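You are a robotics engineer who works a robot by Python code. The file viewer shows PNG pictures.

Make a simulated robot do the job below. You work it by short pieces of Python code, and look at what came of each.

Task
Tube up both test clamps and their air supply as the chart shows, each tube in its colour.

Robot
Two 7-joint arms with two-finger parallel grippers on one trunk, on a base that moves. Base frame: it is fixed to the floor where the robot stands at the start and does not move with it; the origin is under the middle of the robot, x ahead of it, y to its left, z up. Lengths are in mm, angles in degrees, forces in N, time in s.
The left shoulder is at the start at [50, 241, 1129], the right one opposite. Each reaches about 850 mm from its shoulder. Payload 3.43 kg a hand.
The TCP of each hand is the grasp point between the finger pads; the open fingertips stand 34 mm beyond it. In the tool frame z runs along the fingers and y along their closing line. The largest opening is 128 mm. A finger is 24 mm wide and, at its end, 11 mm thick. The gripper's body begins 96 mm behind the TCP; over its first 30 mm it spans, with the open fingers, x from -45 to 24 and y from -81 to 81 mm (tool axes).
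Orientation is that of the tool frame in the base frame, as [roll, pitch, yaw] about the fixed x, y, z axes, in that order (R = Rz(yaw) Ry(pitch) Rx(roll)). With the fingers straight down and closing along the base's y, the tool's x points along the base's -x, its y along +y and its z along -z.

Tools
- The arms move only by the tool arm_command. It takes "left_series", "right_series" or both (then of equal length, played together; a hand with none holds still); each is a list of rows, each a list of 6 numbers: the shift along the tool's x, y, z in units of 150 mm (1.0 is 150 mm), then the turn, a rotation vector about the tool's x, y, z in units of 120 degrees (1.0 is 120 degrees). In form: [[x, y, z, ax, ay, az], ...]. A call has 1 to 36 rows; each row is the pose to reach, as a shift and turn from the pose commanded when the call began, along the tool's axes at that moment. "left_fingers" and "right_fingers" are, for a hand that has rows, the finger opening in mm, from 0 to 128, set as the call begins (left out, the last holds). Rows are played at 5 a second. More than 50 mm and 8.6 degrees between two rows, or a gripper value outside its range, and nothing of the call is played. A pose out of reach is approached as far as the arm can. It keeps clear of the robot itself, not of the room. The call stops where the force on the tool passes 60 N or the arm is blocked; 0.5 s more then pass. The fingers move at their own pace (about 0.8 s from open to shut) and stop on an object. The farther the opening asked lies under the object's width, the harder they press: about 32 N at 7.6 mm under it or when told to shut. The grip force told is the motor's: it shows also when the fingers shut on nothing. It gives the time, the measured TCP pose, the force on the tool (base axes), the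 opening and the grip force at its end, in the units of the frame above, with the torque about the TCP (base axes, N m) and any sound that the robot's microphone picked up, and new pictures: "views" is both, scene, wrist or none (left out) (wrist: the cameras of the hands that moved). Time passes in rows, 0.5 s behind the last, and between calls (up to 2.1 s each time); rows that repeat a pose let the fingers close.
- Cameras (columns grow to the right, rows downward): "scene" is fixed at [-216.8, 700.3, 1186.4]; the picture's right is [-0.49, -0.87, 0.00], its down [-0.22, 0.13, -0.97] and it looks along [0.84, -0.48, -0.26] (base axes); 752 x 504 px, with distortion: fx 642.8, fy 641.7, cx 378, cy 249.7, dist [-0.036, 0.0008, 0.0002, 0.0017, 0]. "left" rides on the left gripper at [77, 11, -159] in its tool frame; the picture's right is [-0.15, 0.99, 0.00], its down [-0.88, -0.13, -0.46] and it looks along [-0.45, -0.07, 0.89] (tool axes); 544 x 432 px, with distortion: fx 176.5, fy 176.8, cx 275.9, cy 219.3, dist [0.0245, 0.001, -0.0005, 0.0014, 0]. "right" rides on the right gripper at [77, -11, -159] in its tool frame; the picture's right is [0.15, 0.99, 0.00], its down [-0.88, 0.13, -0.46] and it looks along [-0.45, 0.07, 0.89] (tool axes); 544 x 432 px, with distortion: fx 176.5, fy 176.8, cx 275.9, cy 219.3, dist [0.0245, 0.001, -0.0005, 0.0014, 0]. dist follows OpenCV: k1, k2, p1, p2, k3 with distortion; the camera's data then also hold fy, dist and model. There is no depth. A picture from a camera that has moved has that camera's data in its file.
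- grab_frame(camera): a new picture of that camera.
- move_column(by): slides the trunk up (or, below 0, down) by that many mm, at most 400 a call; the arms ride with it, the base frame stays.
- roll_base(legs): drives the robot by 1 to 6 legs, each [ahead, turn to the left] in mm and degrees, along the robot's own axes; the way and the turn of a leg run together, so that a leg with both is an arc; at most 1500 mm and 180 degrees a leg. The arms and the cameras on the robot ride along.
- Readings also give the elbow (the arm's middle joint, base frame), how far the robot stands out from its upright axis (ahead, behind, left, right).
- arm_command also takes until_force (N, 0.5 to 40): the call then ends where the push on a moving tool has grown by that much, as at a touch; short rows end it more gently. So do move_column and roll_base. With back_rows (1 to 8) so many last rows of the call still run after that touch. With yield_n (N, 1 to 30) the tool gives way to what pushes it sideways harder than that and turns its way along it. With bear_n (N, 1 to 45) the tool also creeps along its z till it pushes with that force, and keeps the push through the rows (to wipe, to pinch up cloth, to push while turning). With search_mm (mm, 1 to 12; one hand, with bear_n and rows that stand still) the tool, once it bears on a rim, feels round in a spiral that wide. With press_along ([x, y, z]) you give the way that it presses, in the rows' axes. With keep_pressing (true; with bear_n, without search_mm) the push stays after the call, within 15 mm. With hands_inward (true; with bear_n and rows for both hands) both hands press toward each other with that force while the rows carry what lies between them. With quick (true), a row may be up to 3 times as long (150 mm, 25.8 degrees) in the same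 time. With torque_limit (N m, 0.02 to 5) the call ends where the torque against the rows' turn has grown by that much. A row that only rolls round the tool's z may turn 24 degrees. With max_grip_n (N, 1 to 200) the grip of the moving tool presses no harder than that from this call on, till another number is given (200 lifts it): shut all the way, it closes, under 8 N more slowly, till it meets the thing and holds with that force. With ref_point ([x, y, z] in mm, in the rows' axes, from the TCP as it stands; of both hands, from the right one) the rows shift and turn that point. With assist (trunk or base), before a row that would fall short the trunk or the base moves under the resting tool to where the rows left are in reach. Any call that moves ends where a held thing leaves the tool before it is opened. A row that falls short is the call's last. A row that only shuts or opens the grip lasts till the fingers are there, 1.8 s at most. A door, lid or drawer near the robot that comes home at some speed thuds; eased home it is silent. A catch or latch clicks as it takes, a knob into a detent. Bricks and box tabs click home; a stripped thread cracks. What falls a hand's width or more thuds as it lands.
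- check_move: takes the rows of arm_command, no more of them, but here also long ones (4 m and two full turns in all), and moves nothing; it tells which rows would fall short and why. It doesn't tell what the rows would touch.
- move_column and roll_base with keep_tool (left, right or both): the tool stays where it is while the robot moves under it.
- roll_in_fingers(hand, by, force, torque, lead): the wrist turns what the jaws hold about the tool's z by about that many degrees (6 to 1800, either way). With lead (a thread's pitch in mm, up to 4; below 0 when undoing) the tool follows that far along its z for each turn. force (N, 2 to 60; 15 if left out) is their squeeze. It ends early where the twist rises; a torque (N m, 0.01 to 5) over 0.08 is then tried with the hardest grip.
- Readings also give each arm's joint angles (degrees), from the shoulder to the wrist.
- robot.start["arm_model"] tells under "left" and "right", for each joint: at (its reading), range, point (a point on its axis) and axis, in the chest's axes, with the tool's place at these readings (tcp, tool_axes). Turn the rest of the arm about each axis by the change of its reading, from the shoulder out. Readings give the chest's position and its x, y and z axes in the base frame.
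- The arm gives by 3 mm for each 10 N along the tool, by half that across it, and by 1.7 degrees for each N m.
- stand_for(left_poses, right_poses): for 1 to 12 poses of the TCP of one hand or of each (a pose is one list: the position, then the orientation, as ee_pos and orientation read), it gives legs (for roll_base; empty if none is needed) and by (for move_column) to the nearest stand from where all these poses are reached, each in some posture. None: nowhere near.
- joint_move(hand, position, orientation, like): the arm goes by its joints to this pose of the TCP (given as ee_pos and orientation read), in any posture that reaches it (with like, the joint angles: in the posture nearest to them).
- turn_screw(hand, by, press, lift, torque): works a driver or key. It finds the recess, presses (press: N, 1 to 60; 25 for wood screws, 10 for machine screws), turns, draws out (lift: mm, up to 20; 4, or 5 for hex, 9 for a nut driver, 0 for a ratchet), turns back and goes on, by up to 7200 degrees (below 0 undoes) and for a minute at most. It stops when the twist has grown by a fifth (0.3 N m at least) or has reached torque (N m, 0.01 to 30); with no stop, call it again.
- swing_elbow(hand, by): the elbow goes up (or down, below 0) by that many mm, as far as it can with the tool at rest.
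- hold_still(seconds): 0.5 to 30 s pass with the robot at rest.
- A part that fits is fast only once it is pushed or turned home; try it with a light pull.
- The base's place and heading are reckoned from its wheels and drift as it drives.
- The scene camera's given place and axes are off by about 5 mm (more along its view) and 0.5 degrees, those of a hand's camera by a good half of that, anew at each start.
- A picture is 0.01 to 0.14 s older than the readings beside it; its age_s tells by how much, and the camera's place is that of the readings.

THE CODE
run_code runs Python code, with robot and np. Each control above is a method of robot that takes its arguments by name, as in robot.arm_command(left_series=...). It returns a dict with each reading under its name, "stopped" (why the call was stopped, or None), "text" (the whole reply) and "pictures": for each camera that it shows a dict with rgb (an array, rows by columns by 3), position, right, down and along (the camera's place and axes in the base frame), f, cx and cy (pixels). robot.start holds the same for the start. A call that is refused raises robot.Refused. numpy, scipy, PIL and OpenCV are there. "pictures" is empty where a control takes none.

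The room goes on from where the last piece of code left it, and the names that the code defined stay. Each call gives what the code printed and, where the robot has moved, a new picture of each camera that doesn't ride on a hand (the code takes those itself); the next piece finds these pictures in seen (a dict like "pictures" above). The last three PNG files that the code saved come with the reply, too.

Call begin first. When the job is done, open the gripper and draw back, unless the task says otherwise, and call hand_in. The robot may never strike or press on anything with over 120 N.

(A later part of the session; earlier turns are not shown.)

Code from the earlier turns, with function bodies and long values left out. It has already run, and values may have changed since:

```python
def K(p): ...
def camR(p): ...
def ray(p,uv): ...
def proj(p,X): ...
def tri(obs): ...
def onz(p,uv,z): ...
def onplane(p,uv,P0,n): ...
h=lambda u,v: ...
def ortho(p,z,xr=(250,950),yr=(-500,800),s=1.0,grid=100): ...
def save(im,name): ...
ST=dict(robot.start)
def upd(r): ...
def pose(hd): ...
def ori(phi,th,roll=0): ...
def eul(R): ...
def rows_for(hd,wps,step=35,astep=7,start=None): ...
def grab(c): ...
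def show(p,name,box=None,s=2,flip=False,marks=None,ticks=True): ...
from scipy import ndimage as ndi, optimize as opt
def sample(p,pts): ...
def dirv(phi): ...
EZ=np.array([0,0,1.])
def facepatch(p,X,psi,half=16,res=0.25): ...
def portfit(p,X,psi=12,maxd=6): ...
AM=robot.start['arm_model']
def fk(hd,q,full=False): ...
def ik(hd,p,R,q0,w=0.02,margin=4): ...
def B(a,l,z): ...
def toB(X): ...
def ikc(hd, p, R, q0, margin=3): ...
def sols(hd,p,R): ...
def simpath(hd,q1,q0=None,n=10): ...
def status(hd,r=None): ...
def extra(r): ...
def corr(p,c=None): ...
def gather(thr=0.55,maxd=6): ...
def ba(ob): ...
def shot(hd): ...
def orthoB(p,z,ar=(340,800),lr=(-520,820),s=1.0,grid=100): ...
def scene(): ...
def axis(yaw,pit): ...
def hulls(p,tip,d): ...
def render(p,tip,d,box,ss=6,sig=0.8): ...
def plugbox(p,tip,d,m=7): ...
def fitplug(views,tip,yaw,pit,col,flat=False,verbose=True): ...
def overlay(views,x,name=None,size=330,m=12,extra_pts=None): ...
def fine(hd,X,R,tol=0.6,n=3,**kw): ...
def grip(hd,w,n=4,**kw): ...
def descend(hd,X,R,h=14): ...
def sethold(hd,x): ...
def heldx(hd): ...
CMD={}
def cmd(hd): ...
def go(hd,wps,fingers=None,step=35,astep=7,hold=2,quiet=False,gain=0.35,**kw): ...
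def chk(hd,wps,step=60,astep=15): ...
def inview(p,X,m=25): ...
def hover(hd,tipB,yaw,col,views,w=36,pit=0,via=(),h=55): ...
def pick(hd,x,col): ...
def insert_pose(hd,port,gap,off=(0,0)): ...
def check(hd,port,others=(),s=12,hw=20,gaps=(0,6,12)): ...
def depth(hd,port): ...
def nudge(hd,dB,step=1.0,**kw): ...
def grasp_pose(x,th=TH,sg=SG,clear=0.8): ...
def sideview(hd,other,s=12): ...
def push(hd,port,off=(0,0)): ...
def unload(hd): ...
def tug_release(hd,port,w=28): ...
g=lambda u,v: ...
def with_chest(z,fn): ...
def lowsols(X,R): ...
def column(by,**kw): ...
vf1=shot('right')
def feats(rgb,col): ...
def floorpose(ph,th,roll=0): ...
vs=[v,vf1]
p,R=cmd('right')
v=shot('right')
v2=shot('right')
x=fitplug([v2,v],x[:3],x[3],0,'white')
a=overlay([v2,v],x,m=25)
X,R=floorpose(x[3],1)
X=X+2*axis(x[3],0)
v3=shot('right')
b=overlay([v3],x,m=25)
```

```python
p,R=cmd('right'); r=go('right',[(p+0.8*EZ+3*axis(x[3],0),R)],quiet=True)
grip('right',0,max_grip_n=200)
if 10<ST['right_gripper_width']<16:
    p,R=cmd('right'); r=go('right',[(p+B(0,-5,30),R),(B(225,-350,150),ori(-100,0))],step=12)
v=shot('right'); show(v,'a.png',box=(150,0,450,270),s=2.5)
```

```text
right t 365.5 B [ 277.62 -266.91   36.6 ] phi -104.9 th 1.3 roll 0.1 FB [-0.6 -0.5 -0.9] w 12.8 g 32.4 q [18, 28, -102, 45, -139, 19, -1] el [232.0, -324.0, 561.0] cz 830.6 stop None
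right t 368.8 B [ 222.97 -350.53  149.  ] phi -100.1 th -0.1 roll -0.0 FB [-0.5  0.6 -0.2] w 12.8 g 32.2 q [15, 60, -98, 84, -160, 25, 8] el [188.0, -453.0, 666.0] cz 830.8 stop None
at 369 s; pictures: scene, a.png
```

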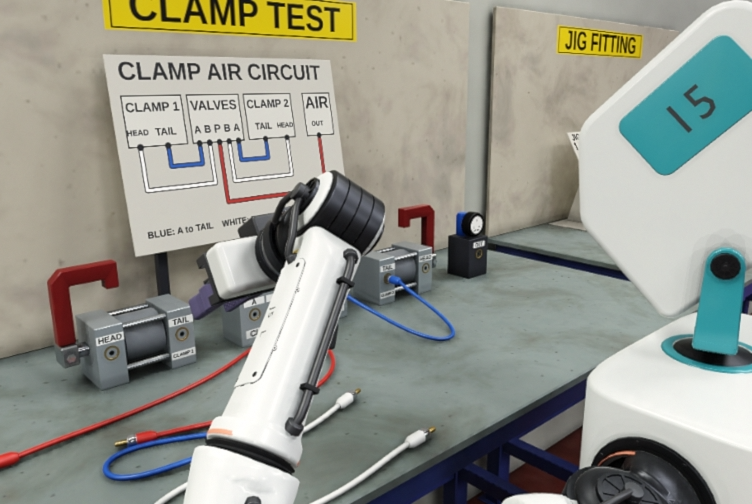

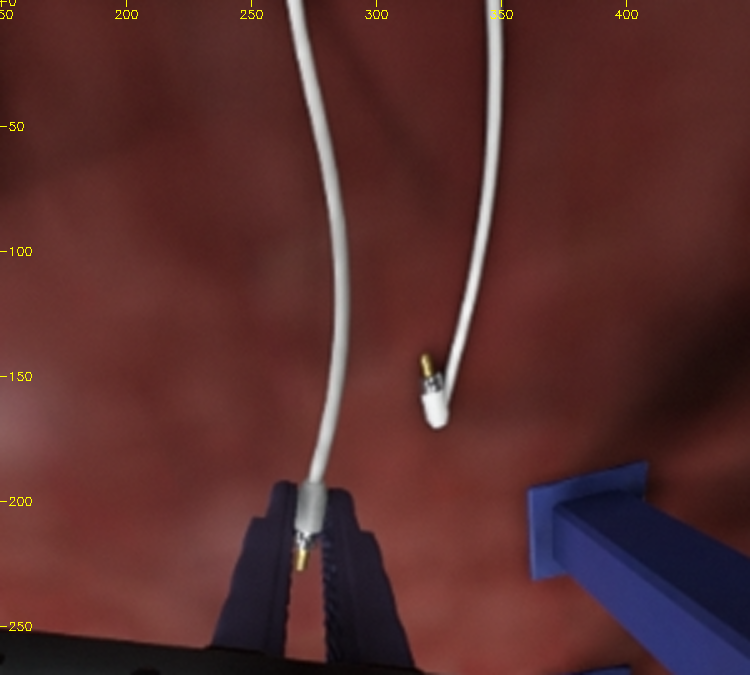

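```python
ZT=799.6
r=go('right',[(B(210,-380,150),ori(-97,0))],quiet=True)
r=column(190); r=column(190)
v=shot('right'); show(v,'a.png',box=(100,0,500,270),s=2)
```

```text
left t 372.7 B [ 556.65  397.77 1153.2 ] phi 13.1 th 59.8 roll 0.1 FB [ 0.2  0.2 -0.3] w 27.9 g 0.1 q [106, 74, -51, 120, 79, -93, 42] el [246.0, 583.0, 1063.0] cz 1021.6 stop None
right t 372.7 B [ 209.51 -378.84  336.9 ] phi -97.1 th 0.2 roll -0.1 FB [0.5 0.2 0.1] w 12.8 g 32.0 q [12, 62, -96, 81, -160, 20, 4] el [178.0, -457.0, 860.0] cz 1021.6 stop None
[-192.0, 209.0] [492.0, 280.0, 603.0, 565.0] [  98.52   48.53 1021.6 ]
left t 376.0 B [ 557.33  397.61 1342.7 ] phi 13.2 th 59.8 roll 0.1 FB [ 0.1 -0.2  1.2] w 27.9 g 0.0 q [107, 74, -51, 119, 79, -94, 42] el [245.0, 583.0, 1251.0] cz 1208.8 stop None
right t 376.0 B [ 209.9  -379.85  527.2 ] phi -97.1 th 0.2 roll -0.1 FB [-0.7 -0.2 -0.9] w 12.8 g 31.8 q [13, 63, -97, 82, -160, 20, 4] el [178.0, -457.0, 1052.0] cz 1208.8 stop None
[-382.0, 19.0] [492.0, 280.0, 603.0, 567.0] [  98.8    47.95 1208.8 ]
at 377 s; pictures: scene, a.png
```

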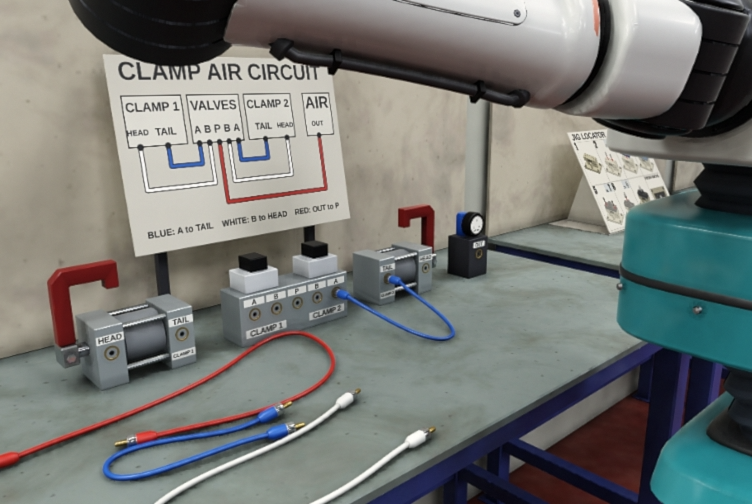

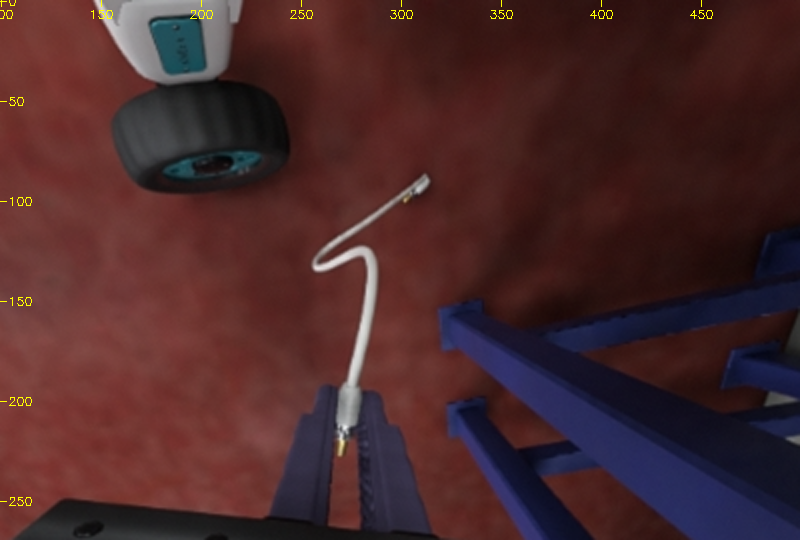

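```python
wp=[(B(205,-480,740),ori(-85,8)),(B(215,-580,950),ori(-77,25)),(B(240,-640,1200),ori(-77,50)),(B(260,-620,1560),ori(-77,80))]
r=chk('right',wp)
r=go('right',wp[:1],step=20,until_force=12)
if not r['stopped'] and toB(ST['right_elbow'])[0]<290: r=go('right',wp[1:2],step=20,until_force=12)
v=shot('right'); show(v,'a.png',box=(0,0,544,270),s=2)
```

```text
every row is in reach
right t 388.2 B [ 204.12 -481.22  740.1 ] phi -84.8 th 7.6 roll 0.3 FB [ 0.4  0.4 -0.4] w 12.8 g 32.6 q [19, 103, -94, 116, -142, 26, -30] el [127.0, -499.0, 1260.0] cz 1212.6 stop None
right t 398.5 B [ 215.21 -580.6   950.4 ] phi -76.8 th 24.9 roll 0.2 FB [ 0.4 -0.8 -0.4] w 12.8 g 32.1 q [7, 141, -77, 129, -121, 21, -54] el [120.0, -403.0, 1442.0] cz 1212.6 stop None
at 399 s; pictures: scene, a.png
```

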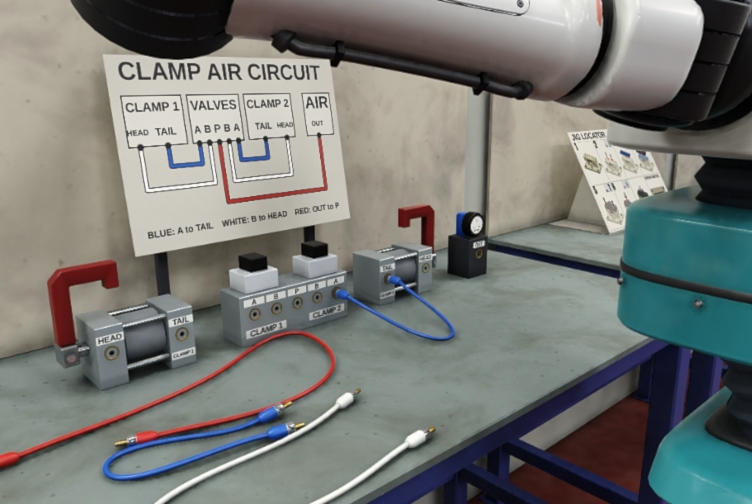

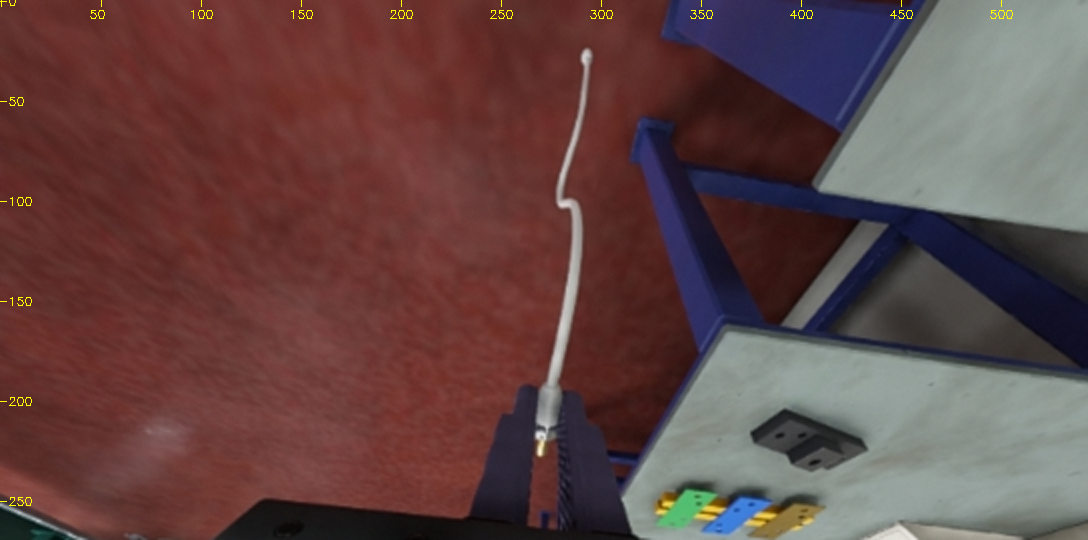

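```python
XU=B(260,-680,1250); RU=ori(-77,55)
for q0 in ([110,60,-80,120,-100,90,-40],[70,80,-60,120,-120,80,-40]):
    qU,e=ik('right',XU,RU,q0,w=0.05); print(qU.round(),e); simpath('right',qU,n=6)
qT,e=ikc('right',B(620,-330,1550),ori(-10,80),qU); print(qT.round(),e,toB(fk('right',qT,True)[2][3]))
```

```text
[  87.  121.  -53.  116. -131.  107. -115.] 0.06699696605463328
0.0 tip [ 215. -595.  920.] wrist [ 213. -482. 1165.] elbow [ 121. -405. 1440.]
0.2 tip [ 266. -633.  953.] wrist [ 245. -486. 1178.] elbow [  75. -417. 1417.]
0.3 tip [ 306. -665. 1004.] wrist [ 272. -488. 1205.] elbow [  39. -429. 1385.]
0.5 tip [ 326. -691. 1067.] wrist [ 290. -489. 1242.] elbow [  13. -440. 1347.]
0.7 tip [ 324. -708. 1132.] wrist [ 296. -489. 1288.] elbow [  -2. -451. 1307.]
0.8 tip [ 300. -714. 1190.] wrist [ 286. -488. 1338.] elbow [  -5. -460. 1267.]
1.0 tip [ 260. -708. 1230.] wrist [ 260. -487. 1385.] elbow [   2. -469. 1232.]
[  65.  132.  -47.  116. -119.   92. -105.] 0.06770718933136496
0.0 tip [ 215. -595.  920.] wrist [ 213. -482. 1165.] elbow [ 121. -405. 1440.]
0.2 tip [ 261. -632.  957.] wrist [ 244. -487. 1183.] elbow [  87. -410. 1428.]
0.3 tip [ 295. -663. 1007.] wrist [ 269. -490. 1212.] elbow [  55. -416. 1411.]
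0.5 tip [ 314. -687. 1067.] wrist [ 285. -491. 1250.] elbow [  28. -421. 1389.]
0.7 tip [ 313. -703. 1129.] wrist [ 290. -491. 1294.] elbow [   5. -426. 1364.]
0.8 tip [ 294. -710. 1185.] wrist [ 282. -489. 1340.] elbow [ -13. -431. 1336.]
1.0 tip [ 260. -708. 1230.] wrist [ 260. -487. 1385.] elbow [ -26. -435. 1306.]
[ -13.  135.   59.   90. -108.   74. -124.] 0.018892954879432503 [ 209.88 -404.23 1433.34]
at 399 s; pictures: none, as the robot has not moved
```

```python
r=go('right',[(B(240,-660,1200),ori(-77,52))],step=25,astep=5)
r=go('right',[(B(270,-660,1570),ori(-70,85))],step=25,astep=5,hold=6)
v=shot('right'); show(v,'a.png',box=(0,0,544,270),s=2)
```

```text
right t 402.4 B [ 240.1  -662.32 1200.2 ] phi -77.0 th 51.8 roll -0.2 FB [ 0.3 -0.1 -1.3] w 12.8 g 31.9 q [61, 141, -55, 123, -114, 81, -98] el [-50.0, -402.0, 1334.0] cz 1211.3 stop None
right t 407.0 B [ 268.69 -661.99 1568.5 ] phi -69.9 th 84.9 roll -0.1 FB [-0.5 -0.1 -0.1] w 12.8 g 32.4 q [41, 134, 0, 91, -128, 88, -131] el [22.0, -416.0, 1384.0] cz 1210.1 stop None
at 408 s; pictures: scene, a.png
```

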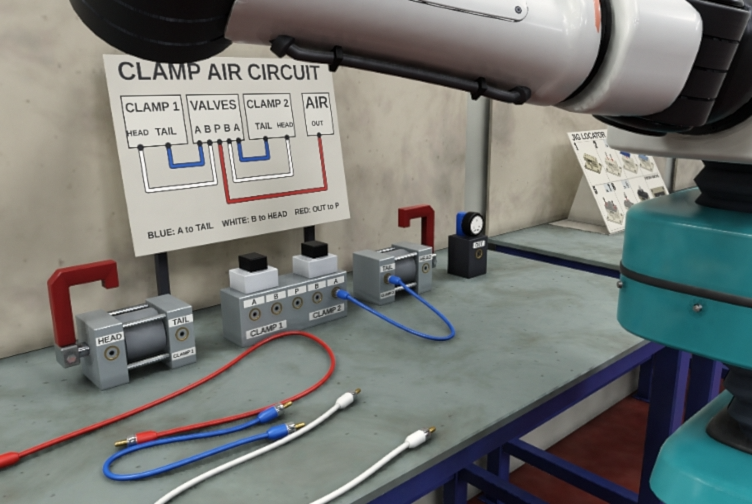

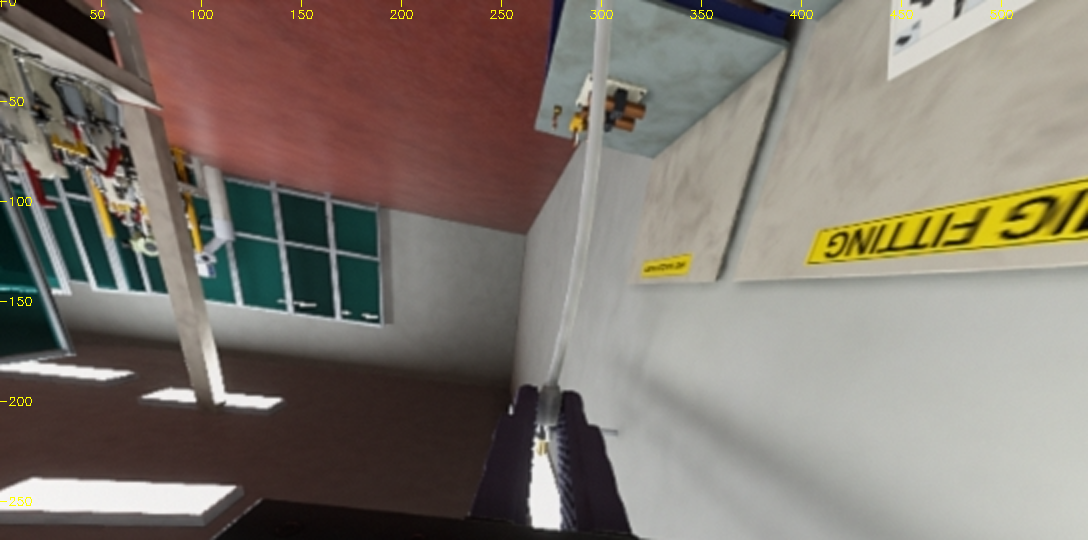

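```python
wp=[(B(330,-520,1590),ori(-50,85)),(B(600,-380,1580),ori(-10,85))]
r=chk('right',wp)
if 'every row' in r['text']: r=go('right',wp,step=20,astep=4,hold=8)
r=go('left',[(B(560,330,1150),ori(-10,45)),(B(520,230,1050),ori(-65,50))],fingers=128)
v=shot('left'); show(v,'a.png',box=(100,50,450,280),s=3)
```

```text
every row is in reach
right t 414.5 B [ 600.46 -381.17 1580.2 ] phi -10.2 th 85.1 roll 0.0 FB [-0.2  0.  -0.7] w 12.8 g 32.5 q [3, 136, 37, 88, -100, 59, -127] el [149.0, -398.0, 1444.0] cz 1211.0 stop None
left t 418.4 B [ 521.15  229.75 1050.2 ] phi -65.0 th 50.3 roll 0.1 FB [0.  0.2 0.2] w 127.9 g 0.1 q [70, 76, -69, 117, 121, -55, -48] el [240.0, 585.0, 1188.0] cz 1212.8 stop None
at 418 s; pictures: scene, a.png
```

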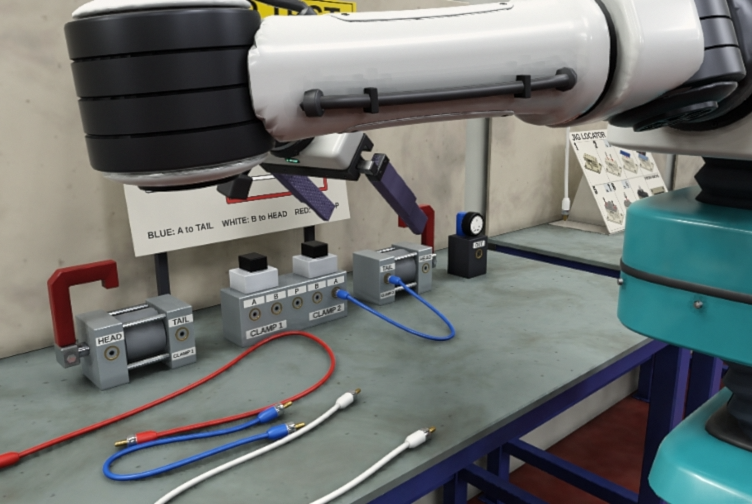

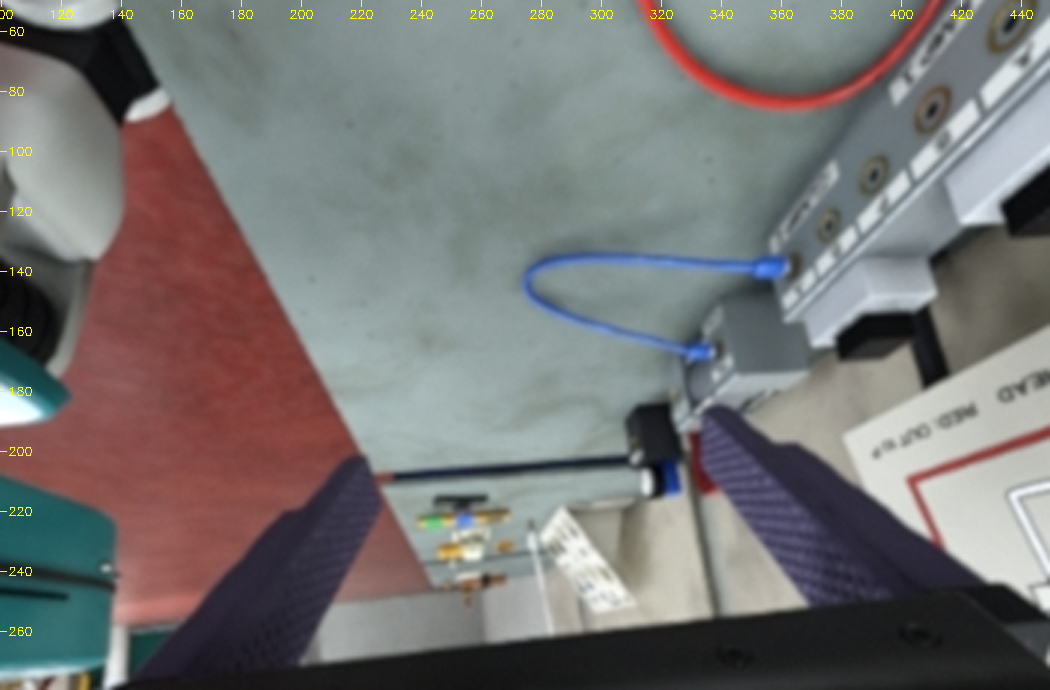

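```python
SC=scene(); tp,e=tri([(SC,(565,220)),(v,(276.5,223))]); print('free tip',toB(tp),e)
XU=B(600,-330,1560); RU=ori(5,80)
for q0 in ([130,60,-60,95,-130,80,-110],[150,50,-100,95,-110,70,-120]):
    qU,e=ik('right',XU,RU,q0,w=0.05); print(qU.round(),e); simpath('right',qU,n=8)
```

```text
free tip [ 606.94 -375.49  933.56] [[-0.0, 0.1], [0.0, 0.1]]
[ 132.   55.  -65.   90. -117.   88. -147.] 0.04361984088142608
0.0 tip [ 631. -395. 1576.] wrist [ 383. -290. 1600.] elbow [ 151. -401. 1444.]
0.1 tip [ 552. -531. 1567.] wrist [ 323. -389. 1594.] elbow [ 103. -441. 1396.]
0.2 tip [ 504. -619. 1514.] wrist [ 285. -467. 1559.] elbow [  83. -472. 1337.]
0.4 tip [ 502. -656. 1449.] wrist [ 281. -517. 1515.] elbow [  94. -493. 1280.]
0.5 tip [ 539. -643. 1403.] wrist [ 306. -533. 1483.] elbow [ 131. -503. 1240.]
0.6 tip [ 591. -589. 1396.] wrist [ 346. -514. 1479.] elbow [ 183. -502. 1227.]
0.8 tip [ 634. -509. 1427.] wrist [ 380. -463. 1505.] elbow [ 234. -491. 1244.]
0.9 tip [ 650. -420. 1485.] wrist [ 390. -388. 1552.] elbow [ 272. -469. 1288.]
1.0 tip [ 633. -335. 1554.] wrist [ 370. -298. 1601.] elbow [ 284. -438. 1349.]
[ 156.   57.  -98.   90. -104.   75. -142.] 0.028993574390397715
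0.0 tip [ 631. -395. 1576.] wrist [ 383. -290. 1600.] elbow [ 151. -401. 1444.]
0.1 tip [ 545. -543. 1562.] wrist [ 318. -400. 1590.] elbow [  94. -441. 1394.]
0.2 tip [ 500. -634. 1497.] wrist [ 279. -486. 1546.] elbow [  71. -472. 1330.]
0.4 tip [ 511. -660. 1423.] wrist [ 282. -535. 1493.] elbow [  85. -493. 1270.]
0.5 tip [ 563. -629. 1381.] wrist [ 319. -543. 1461.] elbow [ 126. -503. 1234.]
0.6 tip [ 621. -556. 1386.] wrist [ 366. -512. 1465.] elbow [ 178. -503. 1231.]
0.8 tip [ 658. -467. 1428.] wrist [ 398. -450. 1501.] elbow [ 221. -492. 1262.]
0.9 tip [ 661. -386. 1488.] wrist [ 399. -374. 1553.] elbow [ 240. -472. 1317.]
1.0 tip [ 633. -335. 1554.] wrist [ 370. -298. 1601.] elbow [ 225. -443. 1381.]
at 418 s; pictures: none, as the robot has not moved
```

```python
q0=np.array(ST['right_joint angles']); qE=np.array([132,55,-65,90,-117,88,-147.]); rg=np.array(AM['right']['range'])
N=5; Qs=np.array([q0+(qE-q0)*s for s in np.linspace(0,1,N+1)])[1:]
def costs(z):
    Q=np.vstack([q0,z.reshape(N,7)]); res=[]
    for i in range(N):
        for s in (0.5,1):
            q=Q[i]+(Q[i+1]-Q[i])*s; p,R=fk('right',q); b=toB(p+30*R[:,2])
            res+=list((b-[580,-370,1560])*[0.5,0.5,0.5])+[60*(R[2,0]+1)]
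        res+=list((Q[i+1]-Q[i])*0.5)
    pE,RE=fk('right',Q[-1]); res+=list((Q[-1]-qE)*1.5)
    return np.array(res)
s=opt.least_squares(costs,Qs.ravel(),bounds=(np.tile(rg[:,0]+6,N),np.tile(rg[:,1]-6,N)),max_nfev=40)
QW=s.x.reshape(N,7); prev=q0
for q in QW:
    pm,Rm=fk('right',(q+prev)/2); p,R,pts=fk('right',q,True); print(q.round(),'mid',toB(pm+30*Rm[:,2]).round(),'end',toB(p+30*R[:,2]).round(),'x axis',toB(R[:,0]),'elbow',toB(pts[3]).round()); prev=q
```

```text
[  24.  119.   25.  108.  -99.   45. -135.] mid [ 599. -389. 1568.] end [ 574. -358. 1558.] x axis [ 0.07 -0.01 -1.  ] elbow [  99. -462. 1362.]
[  45.   93.    7.  111. -103.   31. -143.] mid [ 570. -381. 1554.] end [ 573. -366. 1554.] x axis [ 0.31  0.2  -0.93] elbow [ 147. -504. 1240.]
[  77.   80.  -15.  110. -109.   47. -147.] mid [ 574. -379. 1553.] end [ 578. -367. 1560.] x axis [ 0.28  0.18 -0.94] elbow [ 207. -499. 1218.]
[ 107.   73.  -36.  105. -111.   71. -148.] mid [ 582. -371. 1558.] end [ 576. -370. 1562.] x axis [ 0.11  0.13 -0.99] elbow [ 241. -487. 1259.]
[ 133.   61.  -60.   93. -115.   89. -147.] mid [ 590. -369. 1560.] end [ 587. -371. 1566.] x axis [-0.11  0.08 -0.99] elbow [ 261. -457. 1332.]
at 418 s; pictures: none, as the robot has not moved
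```

```python
def jm(hd,q):
    p,R=fk(hd,q); r=upd(robot.joint_move(hand=hd,position=p.tolist(),orientation=eul(R),like=[float(a) for a in q])); CMD.pop(hd,None); status(hd); extra(r)
    return np.abs(np.array(ST[hd+'_joint angles'])-q).max()
for q in QW:
    d=jm('right',q); print('dev',d)
    if d>15 or ST['stopped']: break
```

```text
right t 420.0 B [ 543.93 -355.2  1555.4 ] phi 9.1 th 94.2 roll -0.4 FB [-0.1  0.2 -0.9] w 12.8 g 32.2 q [31, 130, 11, 108, -92, 33, -134] el [61.0, -430.0, 1393.0] cz 1210.9 stop None
dev 14.059397576949413
Traceback (most recent call last):
  File "code85", line 6, in <module>
    d=jm('right',q); print('dev',d)
  File "code85", line 3, in jm
    p,R=fk(hd,q); r=upd(robot.joint_move(hand=hd,position=p.tolist(),orientation=eul(R),like=[float(a) for a in q])); CMD.pop(hd,None); status(hd); extra(r)
                        ~~~~~~~~~~~~~~~~^^^^^^^^^^^^^^^^^^^^^^^^^^^^^^^^^^^^^^^^^^^^^^^^^^^^^^^^^^^^^^^^^^^^^^^^^^^
Refused: it found no way there; nothing moved
at 421 s; pictures: scene
```

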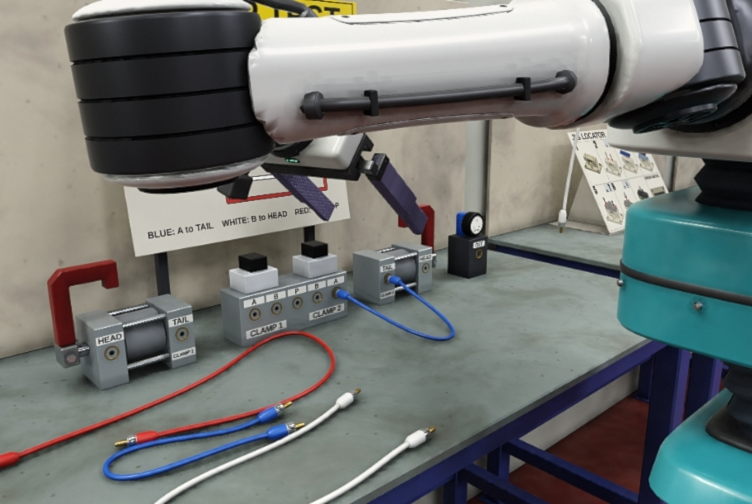

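```python
p,R=fk('right',QW[1]); r=go('right',[(p,R)],step=15,astep=3)
r=upd(robot.swing_elbow(hand='right',by=-200)); CMD.pop('right',None); status('right'); extra(r)
```

```text
right t 425.6 B [ 544.53 -371.85 1542.2 ] phi 26.3 th 109.7 roll 7.7 FB [ 1.  -0.5 -0.2] w 12.8 g 32.4 q [46, 107, -4, 111, -99, 18, -137] el [92.0, -489.0, 1287.0] cz 1210.7 stop None
right t 427.4 B [ 544.7  -370.66 1540.8 ] phi 26.4 th 110.2 roll 7.5 FB [0.7 0.2 0.3] w 12.8 g 32.3 q [49, 90, 5, 112, -105, 33, -144] el [156.0, -500.0, 1228.0] cz 1213.0 stop None
   >> right hand out of reach, approached as far as the arm can: row 1
at 428 s; pictures: scene
```

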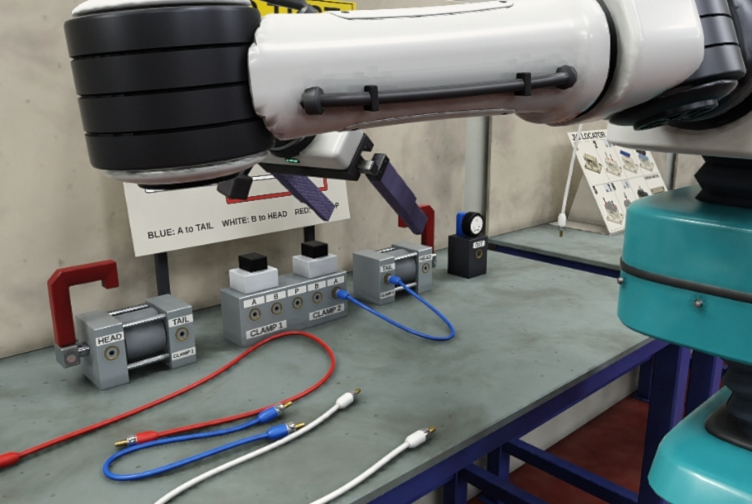

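```python
r=upd(robot.swing_elbow(hand='right',by=-60)); CMD.pop('right',None); status('right'); extra(r)
p,R=fk('right',QW[2]); r=go('right',[(p,R)],step=10,astep=2)
if ST['right_joint angles'][1]<88:
    p,R=fk('right',QW[3]); r=go('right',[(p,R)],step=10,astep=2)
```

```text
right t 428.9 B [ 544.72 -370.56 1540.8 ] phi 26.4 th 110.2 roll 7.5 FB [-0.5  0.6 -0.5] w 12.8 g 32.3 q [49, 90, 5, 112, -105, 33, -144] el [156.0, -500.0, 1228.0] cz 1213.0 stop None
   >> right hand out of reach, approached as far as the arm can: row 1
right t 430.0 B [ 549.97 -370.94 1553.4 ] phi 24.5 th 108.0 roll 7.6 FB [-0.  -0.9 -0.9] w 12.8 g 32.0 q [40, 108, 3, 109, -98, 21, -137] el [101.0, -489.0, 1298.0] cz 1216.0 stop None
at 430 s; pictures: scene
```

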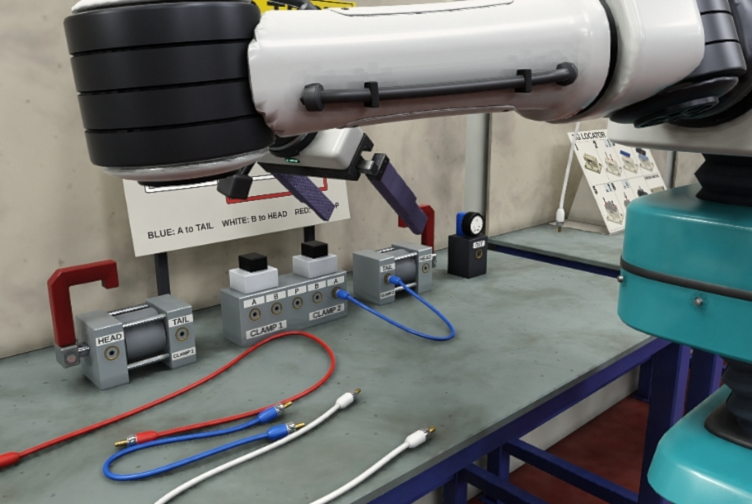

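```python
for q in (QW[3],QW[2],QW[4]):
    qa=np.array(ST['right_joint angles']); B_=np.array([toB(fk('right',qa+(q-qa)*s)[0]) for s in np.linspace(0,1,11)]); print(B_.min(0),B_.max(0))
    if B_[:,2].min()<1500 or B_[:,1].min()<-520: continue
    try: print('dev',jm('right',q)); break
    except robot.Refused as e: print(e)
```

```text
[ 539.95 -430.45 1533.69] [ 549.79 -370.78 1561.77]
it found no way there; nothing moved
[ 541.87 -398.75 1545.02] [ 549.11 -370.04 1553.76]
right t 433.2 B [ 549.29 -370.79 1553.9 ] phi 24.5 th 107.7 roll 7.5 FB [-0.   0.3 -1.5] w 12.8 g 32.5 q [36, 133, -12, 109, -86, -4, -131] el [42.0, -421.0, 1393.0] cz 1214.1 stop None
dev 52.35915675393683
at 434 s; pictures: scene
```

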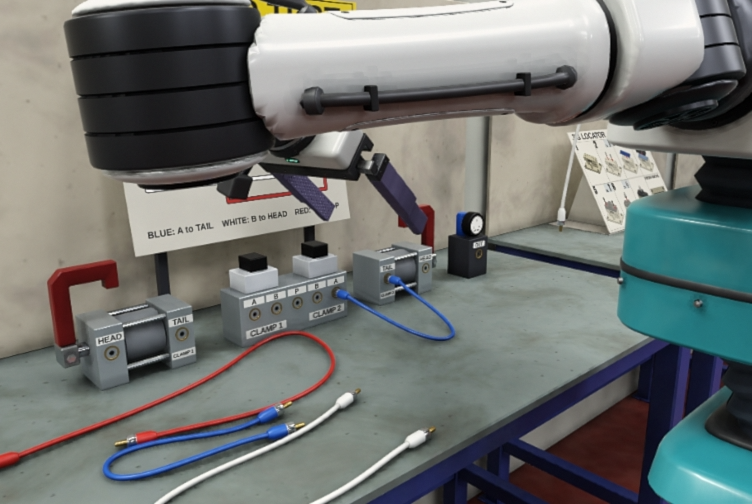

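```python
wp=[(B(490,-400,1530),ori(13,130)),(B(450,-420,1490),ori(13,150))]
r=chk('right',wp)
if 'every row' in r['text']:
    r=go('right',wp,step=10,astep=3)
    el=ST['right_elbow'][2]-ST['chest position'][2]; print(el)
```

```text
right hand would fall short: row 2, 3, 4 (row 2: joint 2, 7 at its end (1 is at the shoulder); short by 8.0 mm and 4.0 degrees; another posture of the arm reaches the last pose; with assist the robot looks for a place from which the rows are in reach)
at 434 s; pictures: scene
```

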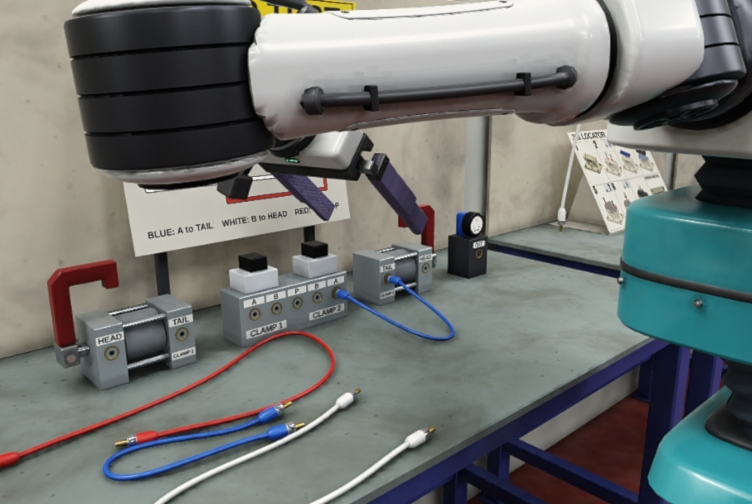

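```python
r=go('right',[(B(620,-300,1520),ori(15,85))],step=15,astep=4)
wpA=[(B(690,-190,1470),ori(20,80))]
wpB=[(B(660,-190,1445),ori(20,78)),(B(600,-195,1410),ori(15,72)),(B(530,-210,1320),ori(10,60)),(B(500,-230,1200),ori(0,45))]
wpC=[(B(500,-270,1080),ori(-10,30)),(B(540,-330,950),ori(-20,15)),(B(590,-380,850),ori(-30,3))]
r=chk('right',wpA+wpB+wpC)
```

```text
right t 436.2 B [ 619.31 -298.39 1518.9 ] phi 15.0 th 85.6 roll 0.0 FB [ 0.5 -0.6 -0.9] w 12.8 g 32.0 q [12, 136, 19, 101, -82, 28, -136] el [115.0, -404.0, 1440.0] cz 1213.9 stop None
every row is in reach
at 437 s; pictures: scene
```

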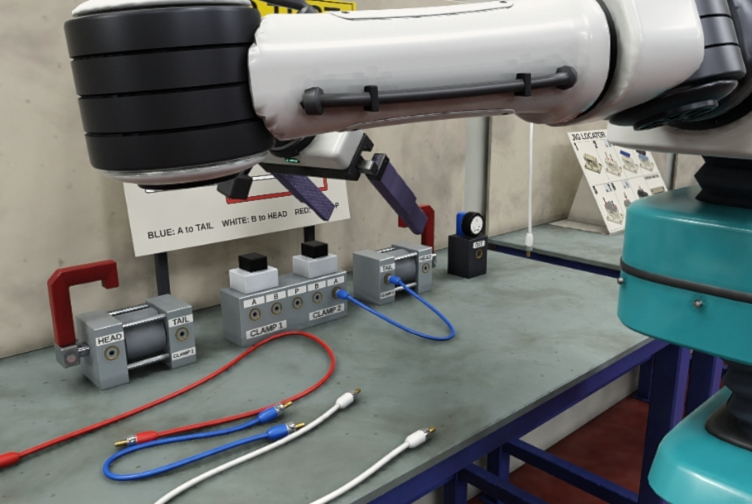

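```python
r=go('right',[(B(672,-190,1475),ori(20,80))],step=8,astep=3,hold=10)
r=go('right',[(B(650,-190,1448),ori(20,78)),(B(590,-195,1415),ori(15,72)),(B(530,-210,1330),ori(10,60))],step=10,astep=3)
def look(l='left',box=(130,60,420,270)):
    v=shot(l); SC=scene(); save(np.hstack([show(v,None,box=box,s=2),show(SC,None,box=(400,190,650,400),s=2)]),'a.png')
look()
```

```text
right t 443.8 B [ 671.44 -189.48 1476.3 ] phi 19.8 th 80.1 roll 0.1 FB [-0.1 -0.7 -0.9] w 12.8 g 32.3 q [-12, 137, 45, 100, -97, 39, -122] el [209.0, -393.0, 1444.0] cz 1213.7 stop None
right t 448.7 B [ 531.03 -209.95 1329.5 ] phi 9.7 th 60.0 roll -0.0 FB [-0.8 -0.3 -0.3] w 12.8 g 31.6 q [7, 128, 39, 130, -86, 63, -112] el [138.0, -430.0, 1412.0] cz 1212.9 stop None
at 450 s; pictures: scene, a.png
```

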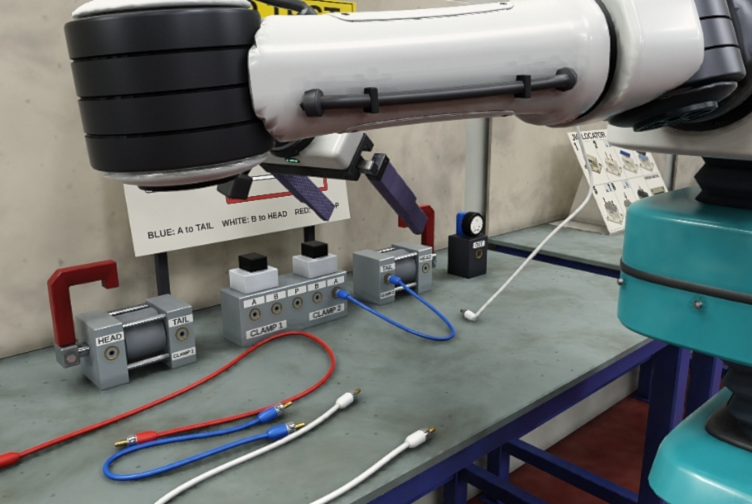

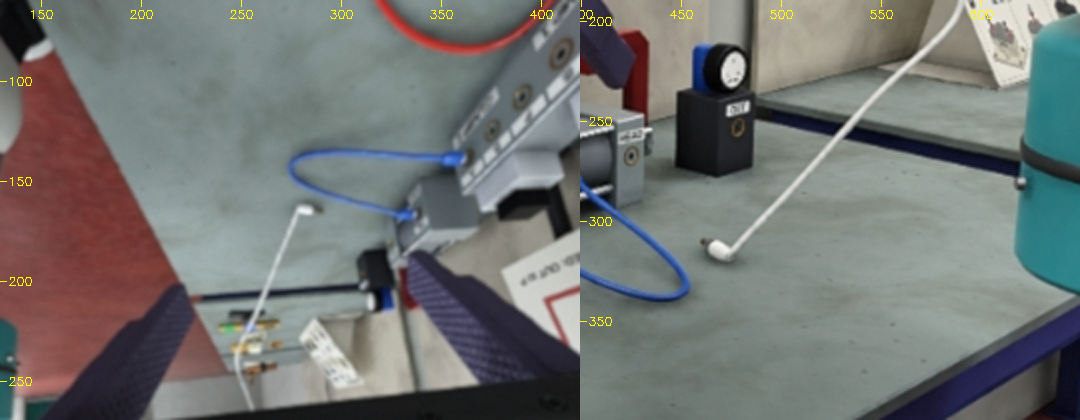

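```python
r=go('right',[(B(570,-330,1260),ori(10,65)),(B(560,-410,1190),ori(10,70))],step=12,astep=3)
look()
r=upd(robot.swing_elbow(hand='right',by=float(ST['chest position'][2]-ST['right_elbow'][2]-10))); CMD.pop('right',None); status('right'); extra(r)
```

```text
right t 454.4 B [ 561.49 -408.87 1191.7 ] phi 9.9 th 69.9 roll 0.1 FB [-0.3 -0.1 -0.6] w 12.8 g 32.5 q [-1, 53, 42, 132, -124, 75, -164] el [157.0, -450.0, 1038.0] cz 1214.2 stop None
right t 456.5 B [ 561.42 -408.75 1191.7 ] phi 9.8 th 70.0 roll 0.1 FB [0.7 0.1 0.3] w 12.8 g 31.9 q [-63, 70, 82, 132, -121, 46, -144] el [69.0, -492.0, 1180.0] cz 1216.6 stop None
   >> right hand out of reach, approached as far as the arm can: row 1
at 457 s; pictures: scene, a.png
```

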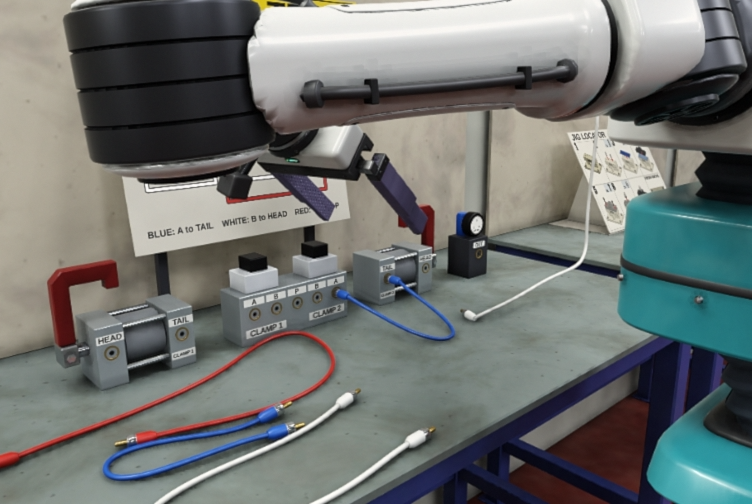

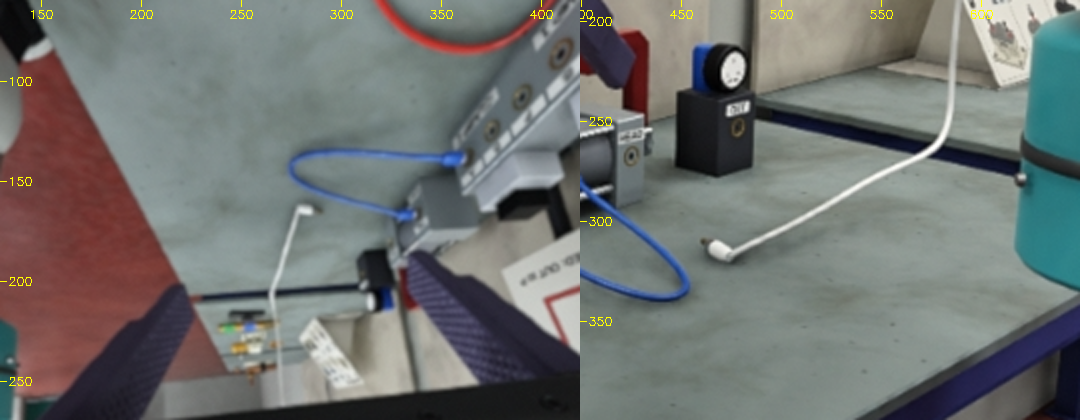

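```python
r=upd(robot.swing_elbow(hand='right',by=-140)); CMD.pop('right',None); status('right'); extra(r)
wp=[(B(630,-340,1130),ori(15,50)),(B(675,-230,1020),ori(25,30))]
r=chk('right',wp+[(B(680,-150,860),ori(35,5))])
r=go('right',wp,step=12,astep=3); look()
```

```text
right t 458.7 B [ 561.35 -409.04 1191.8 ] phi 9.8 th 70.0 roll 0.1 FB [ 0.2 -0.4 -0.5] w 12.8 g 31.6 q [-2, 54, 42, 132, -124, 74, -164] el [157.0, -452.0, 1039.0] cz 1212.9 stop None
every row is in reach
right t 464.1 B [ 675.15 -230.65 1018.1 ] phi 25.3 th 30.1 roll -0.3 FB [-0.2 -0.9 -0.3] w 12.8 g 31.8 q [53, 46, -36, 102, -125, 90, -157] el [335.0, -407.0, 1089.0] cz 1213.0 stop None
at 464 s; pictures: scene, a.png
```

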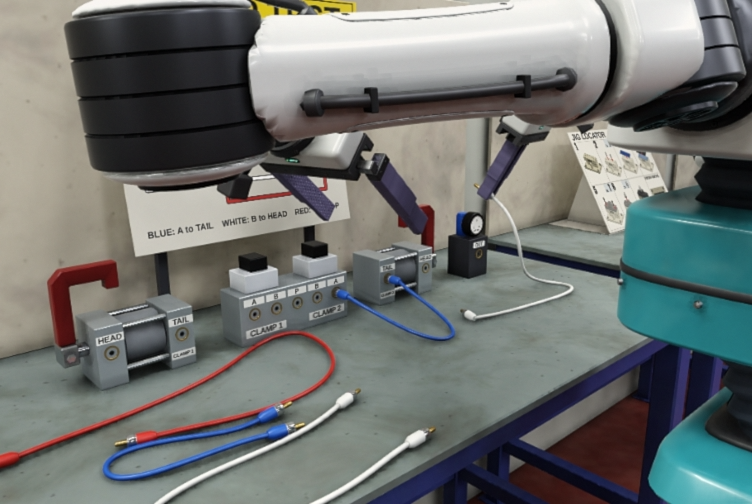

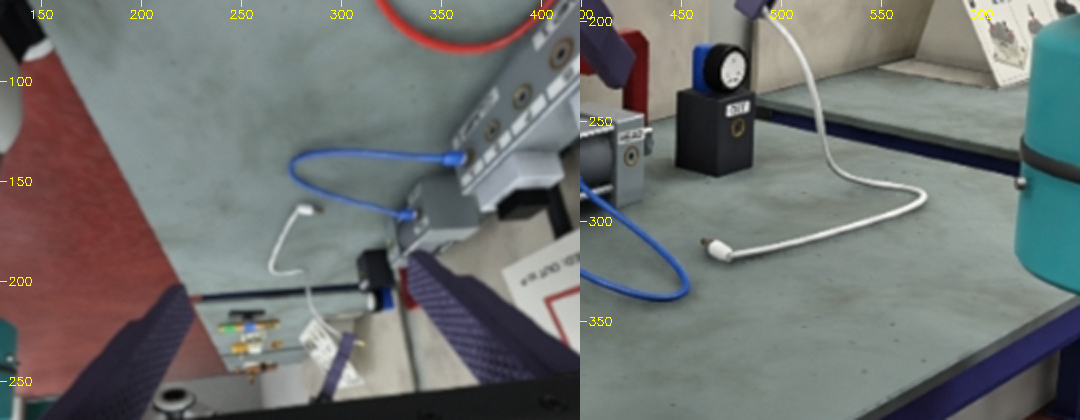

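```python
r=go('right',[(B(680,-170,930),ori(30,15)),(B(680,-140,850),ori(35,4))],step=10,astep=3)
v=shot('right'); vl=shot('left'); SC=scene(); save(np.hstack([orthoB(q,803,lr=(-540,100)) for q in (SC,vl)]),'a.png')
```

```text
right t 468.5 B [ 677.6  -138.88  848.9 ] phi 35.2 th 4.4 roll -0.1 FB [ 0.4  0.8 -0.6] w 12.8 g 32.3 q [58, 23, -56, 67, -126, 91, -168] el [402.0, -298.0, 1068.0] cz 1213.6 stop None
at 469 s; pictures: scene, a.png
```

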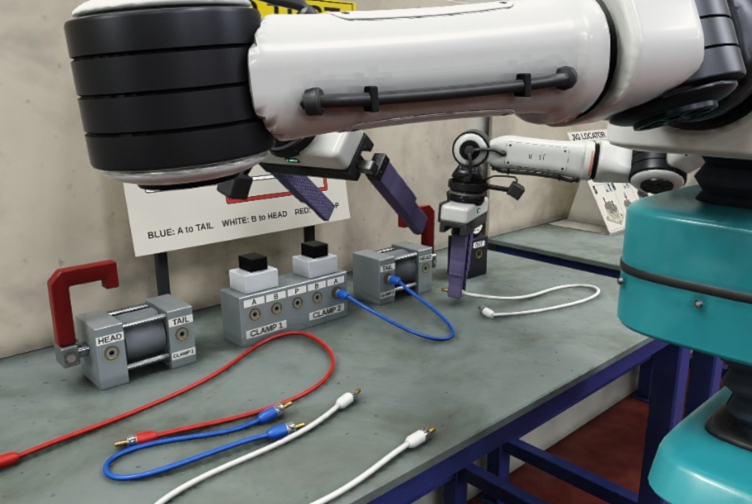

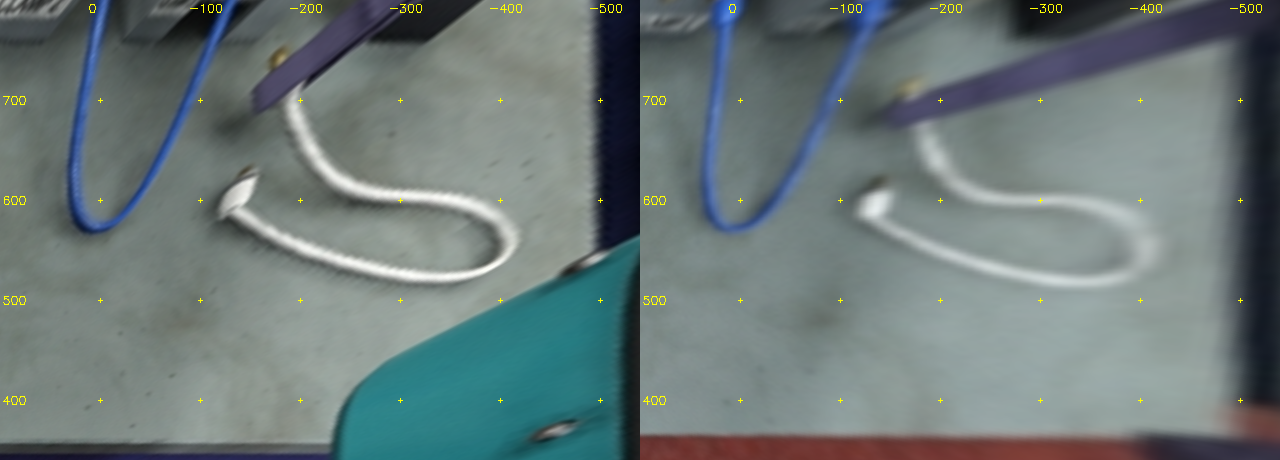

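```python
R=ori(25,3)
r=go('right',[(B(680,-145,844),R)],step=8,astep=3,quiet=True)
r=go('right',[(B(680,-145,835.5),R)],step=3,until_force=4)
grip('right',36)
r=go('right',[(B(680,-145,880),R),(B(650,-200,900),ori(-10,20))],step=20)
va=shot('right'); SC=scene(); save(orthoB(va,807,(540,760),(-260,-40),3,20),'b.png')
```

```text
right t 471.0 B [ 680.27 -144.21  836.5 ] phi 25.2 th 3.0 roll 0.1 FB [ 0.3 -0.8 -0.2] w 12.8 g 31.9 q [58, 21, -56, 63, -126, 90, -161] el [405.0, -289.0, 1069.0] cz 1213.6 stop None
right t 472.4 B [ 680.27 -144.21  836.5 ] phi 25.2 th 3.0 roll 0.1 FB [0.7 0.  0.1] w 35.8 g 0.1 q [58, 21, -56, 63, -126, 90, -161] el [405.0, -289.0, 1069.0] cz 1213.6 stop None
right t 474.7 B [ 650.05 -198.23  900.4 ] phi -9.9 th 20.0 roll 0.1 FB [ 0.5 -0.2  1. ] w 35.8 g 0.0 q [49, 35, -49, 96, -140, 97, -116] el [353.0, -361.0, 1050.0] cz 1213.8 stop None
at 475 s; pictures: scene, b.png
```

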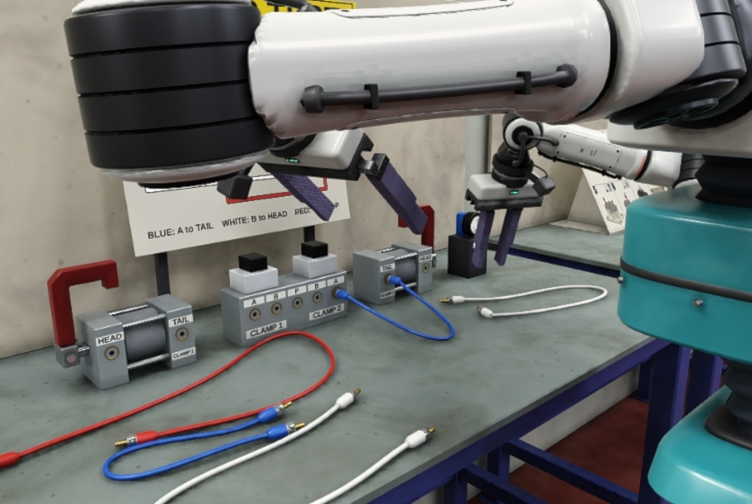

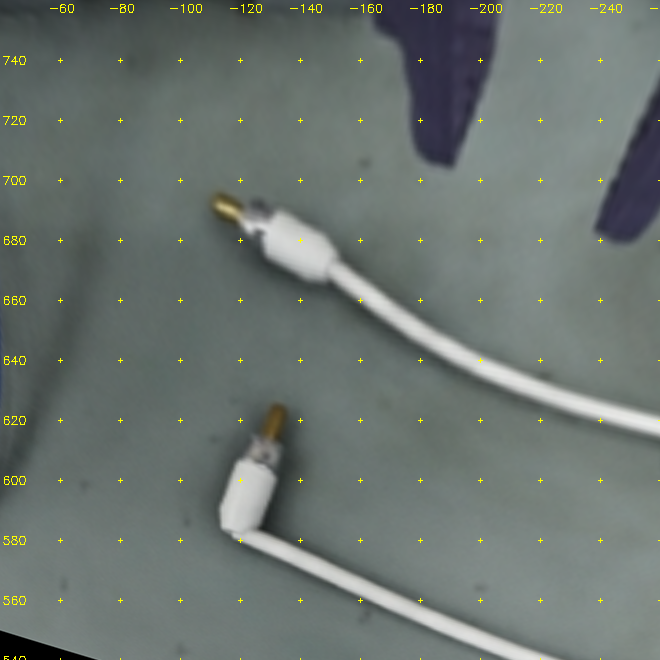

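```python
r=go('left',[(B(540,330,1100),ori(0,25)),(B(560,400,1080),ori(13,15))],quiet=True)
r=go('right',[(B(560,-240,1050),ori(5,15)),(B(500,-260,1130),ori(13,15))],quiet=True)
r=column(-55)
XR=pose('right')[0]; RR_=ori(13,15)
qR,e=ikc('right',XR,RR_,[100,60,-85,110,90,-90,45]); print(qR.round(),e); simpath('right',qR,n=8)
```

```text
left t 481.6 B [ 560.99  399.24 1025.9 ] phi 12.9 th 15.1 roll 0.3 FB [ 0.  -0.3  0.1] w 127.9 g 0.1 q [86, 71, -68, 111, 85, -96, 39] el [270.0, 573.0, 1163.0] cz 1166.8 stop None
right t 481.6 B [ 497.26 -258.85 1076.8 ] phi 12.9 th 14.6 roll -0.1 FB [-0.7  0.6  0.6] w 35.8 g 0.0 q [85, 67, -54, 123, -87, 108, -127] el [282.0, -476.0, 1164.0] cz 1166.8 stop None
[-334.0, 67.0] [481.0, 280.0, 594.0, 591.0] [  97.68   48.   1166.8 ]
[116.  71. -91. 123.  98. -96.  52.] 0.011583994251750954
0.0 tip [ 505. -259. 1045.] wrist [ 437. -259. 1306.] elbow [ 280. -474. 1166.]
0.1 tip [ 476. -113. 1081.] wrist [ 437. -256. 1307.] elbow [ 278. -475. 1174.]
0.2 tip [ 448.  -12. 1188.] wrist [ 437. -255. 1307.] elbow [ 276. -475. 1181.]
0.4 tip [ 470.   14. 1316.] wrist [ 437. -254. 1307.] elbow [ 273. -476. 1189.]
0.5 tip [ 551.  -25. 1394.] wrist [ 437. -253. 1307.] elbow [ 270. -477. 1196.]
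0.6 tip [ 646.  -98. 1376.] wrist [ 437. -254. 1306.] elbow [ 266. -478. 1202.]
0.8 tip [ 690. -170. 1267.] wrist [ 437. -255. 1306.] elbow [ 262. -479. 1208.]
0.9 tip [ 639. -222. 1131.] wrist [ 437. -257. 1305.] elbow [ 257. -480. 1214.]
1.0 tip [ 506. -259. 1044.] wrist [ 436. -259. 1305.] elbow [ 252. -481. 1219.]
at 482 s; pictures: scene
```

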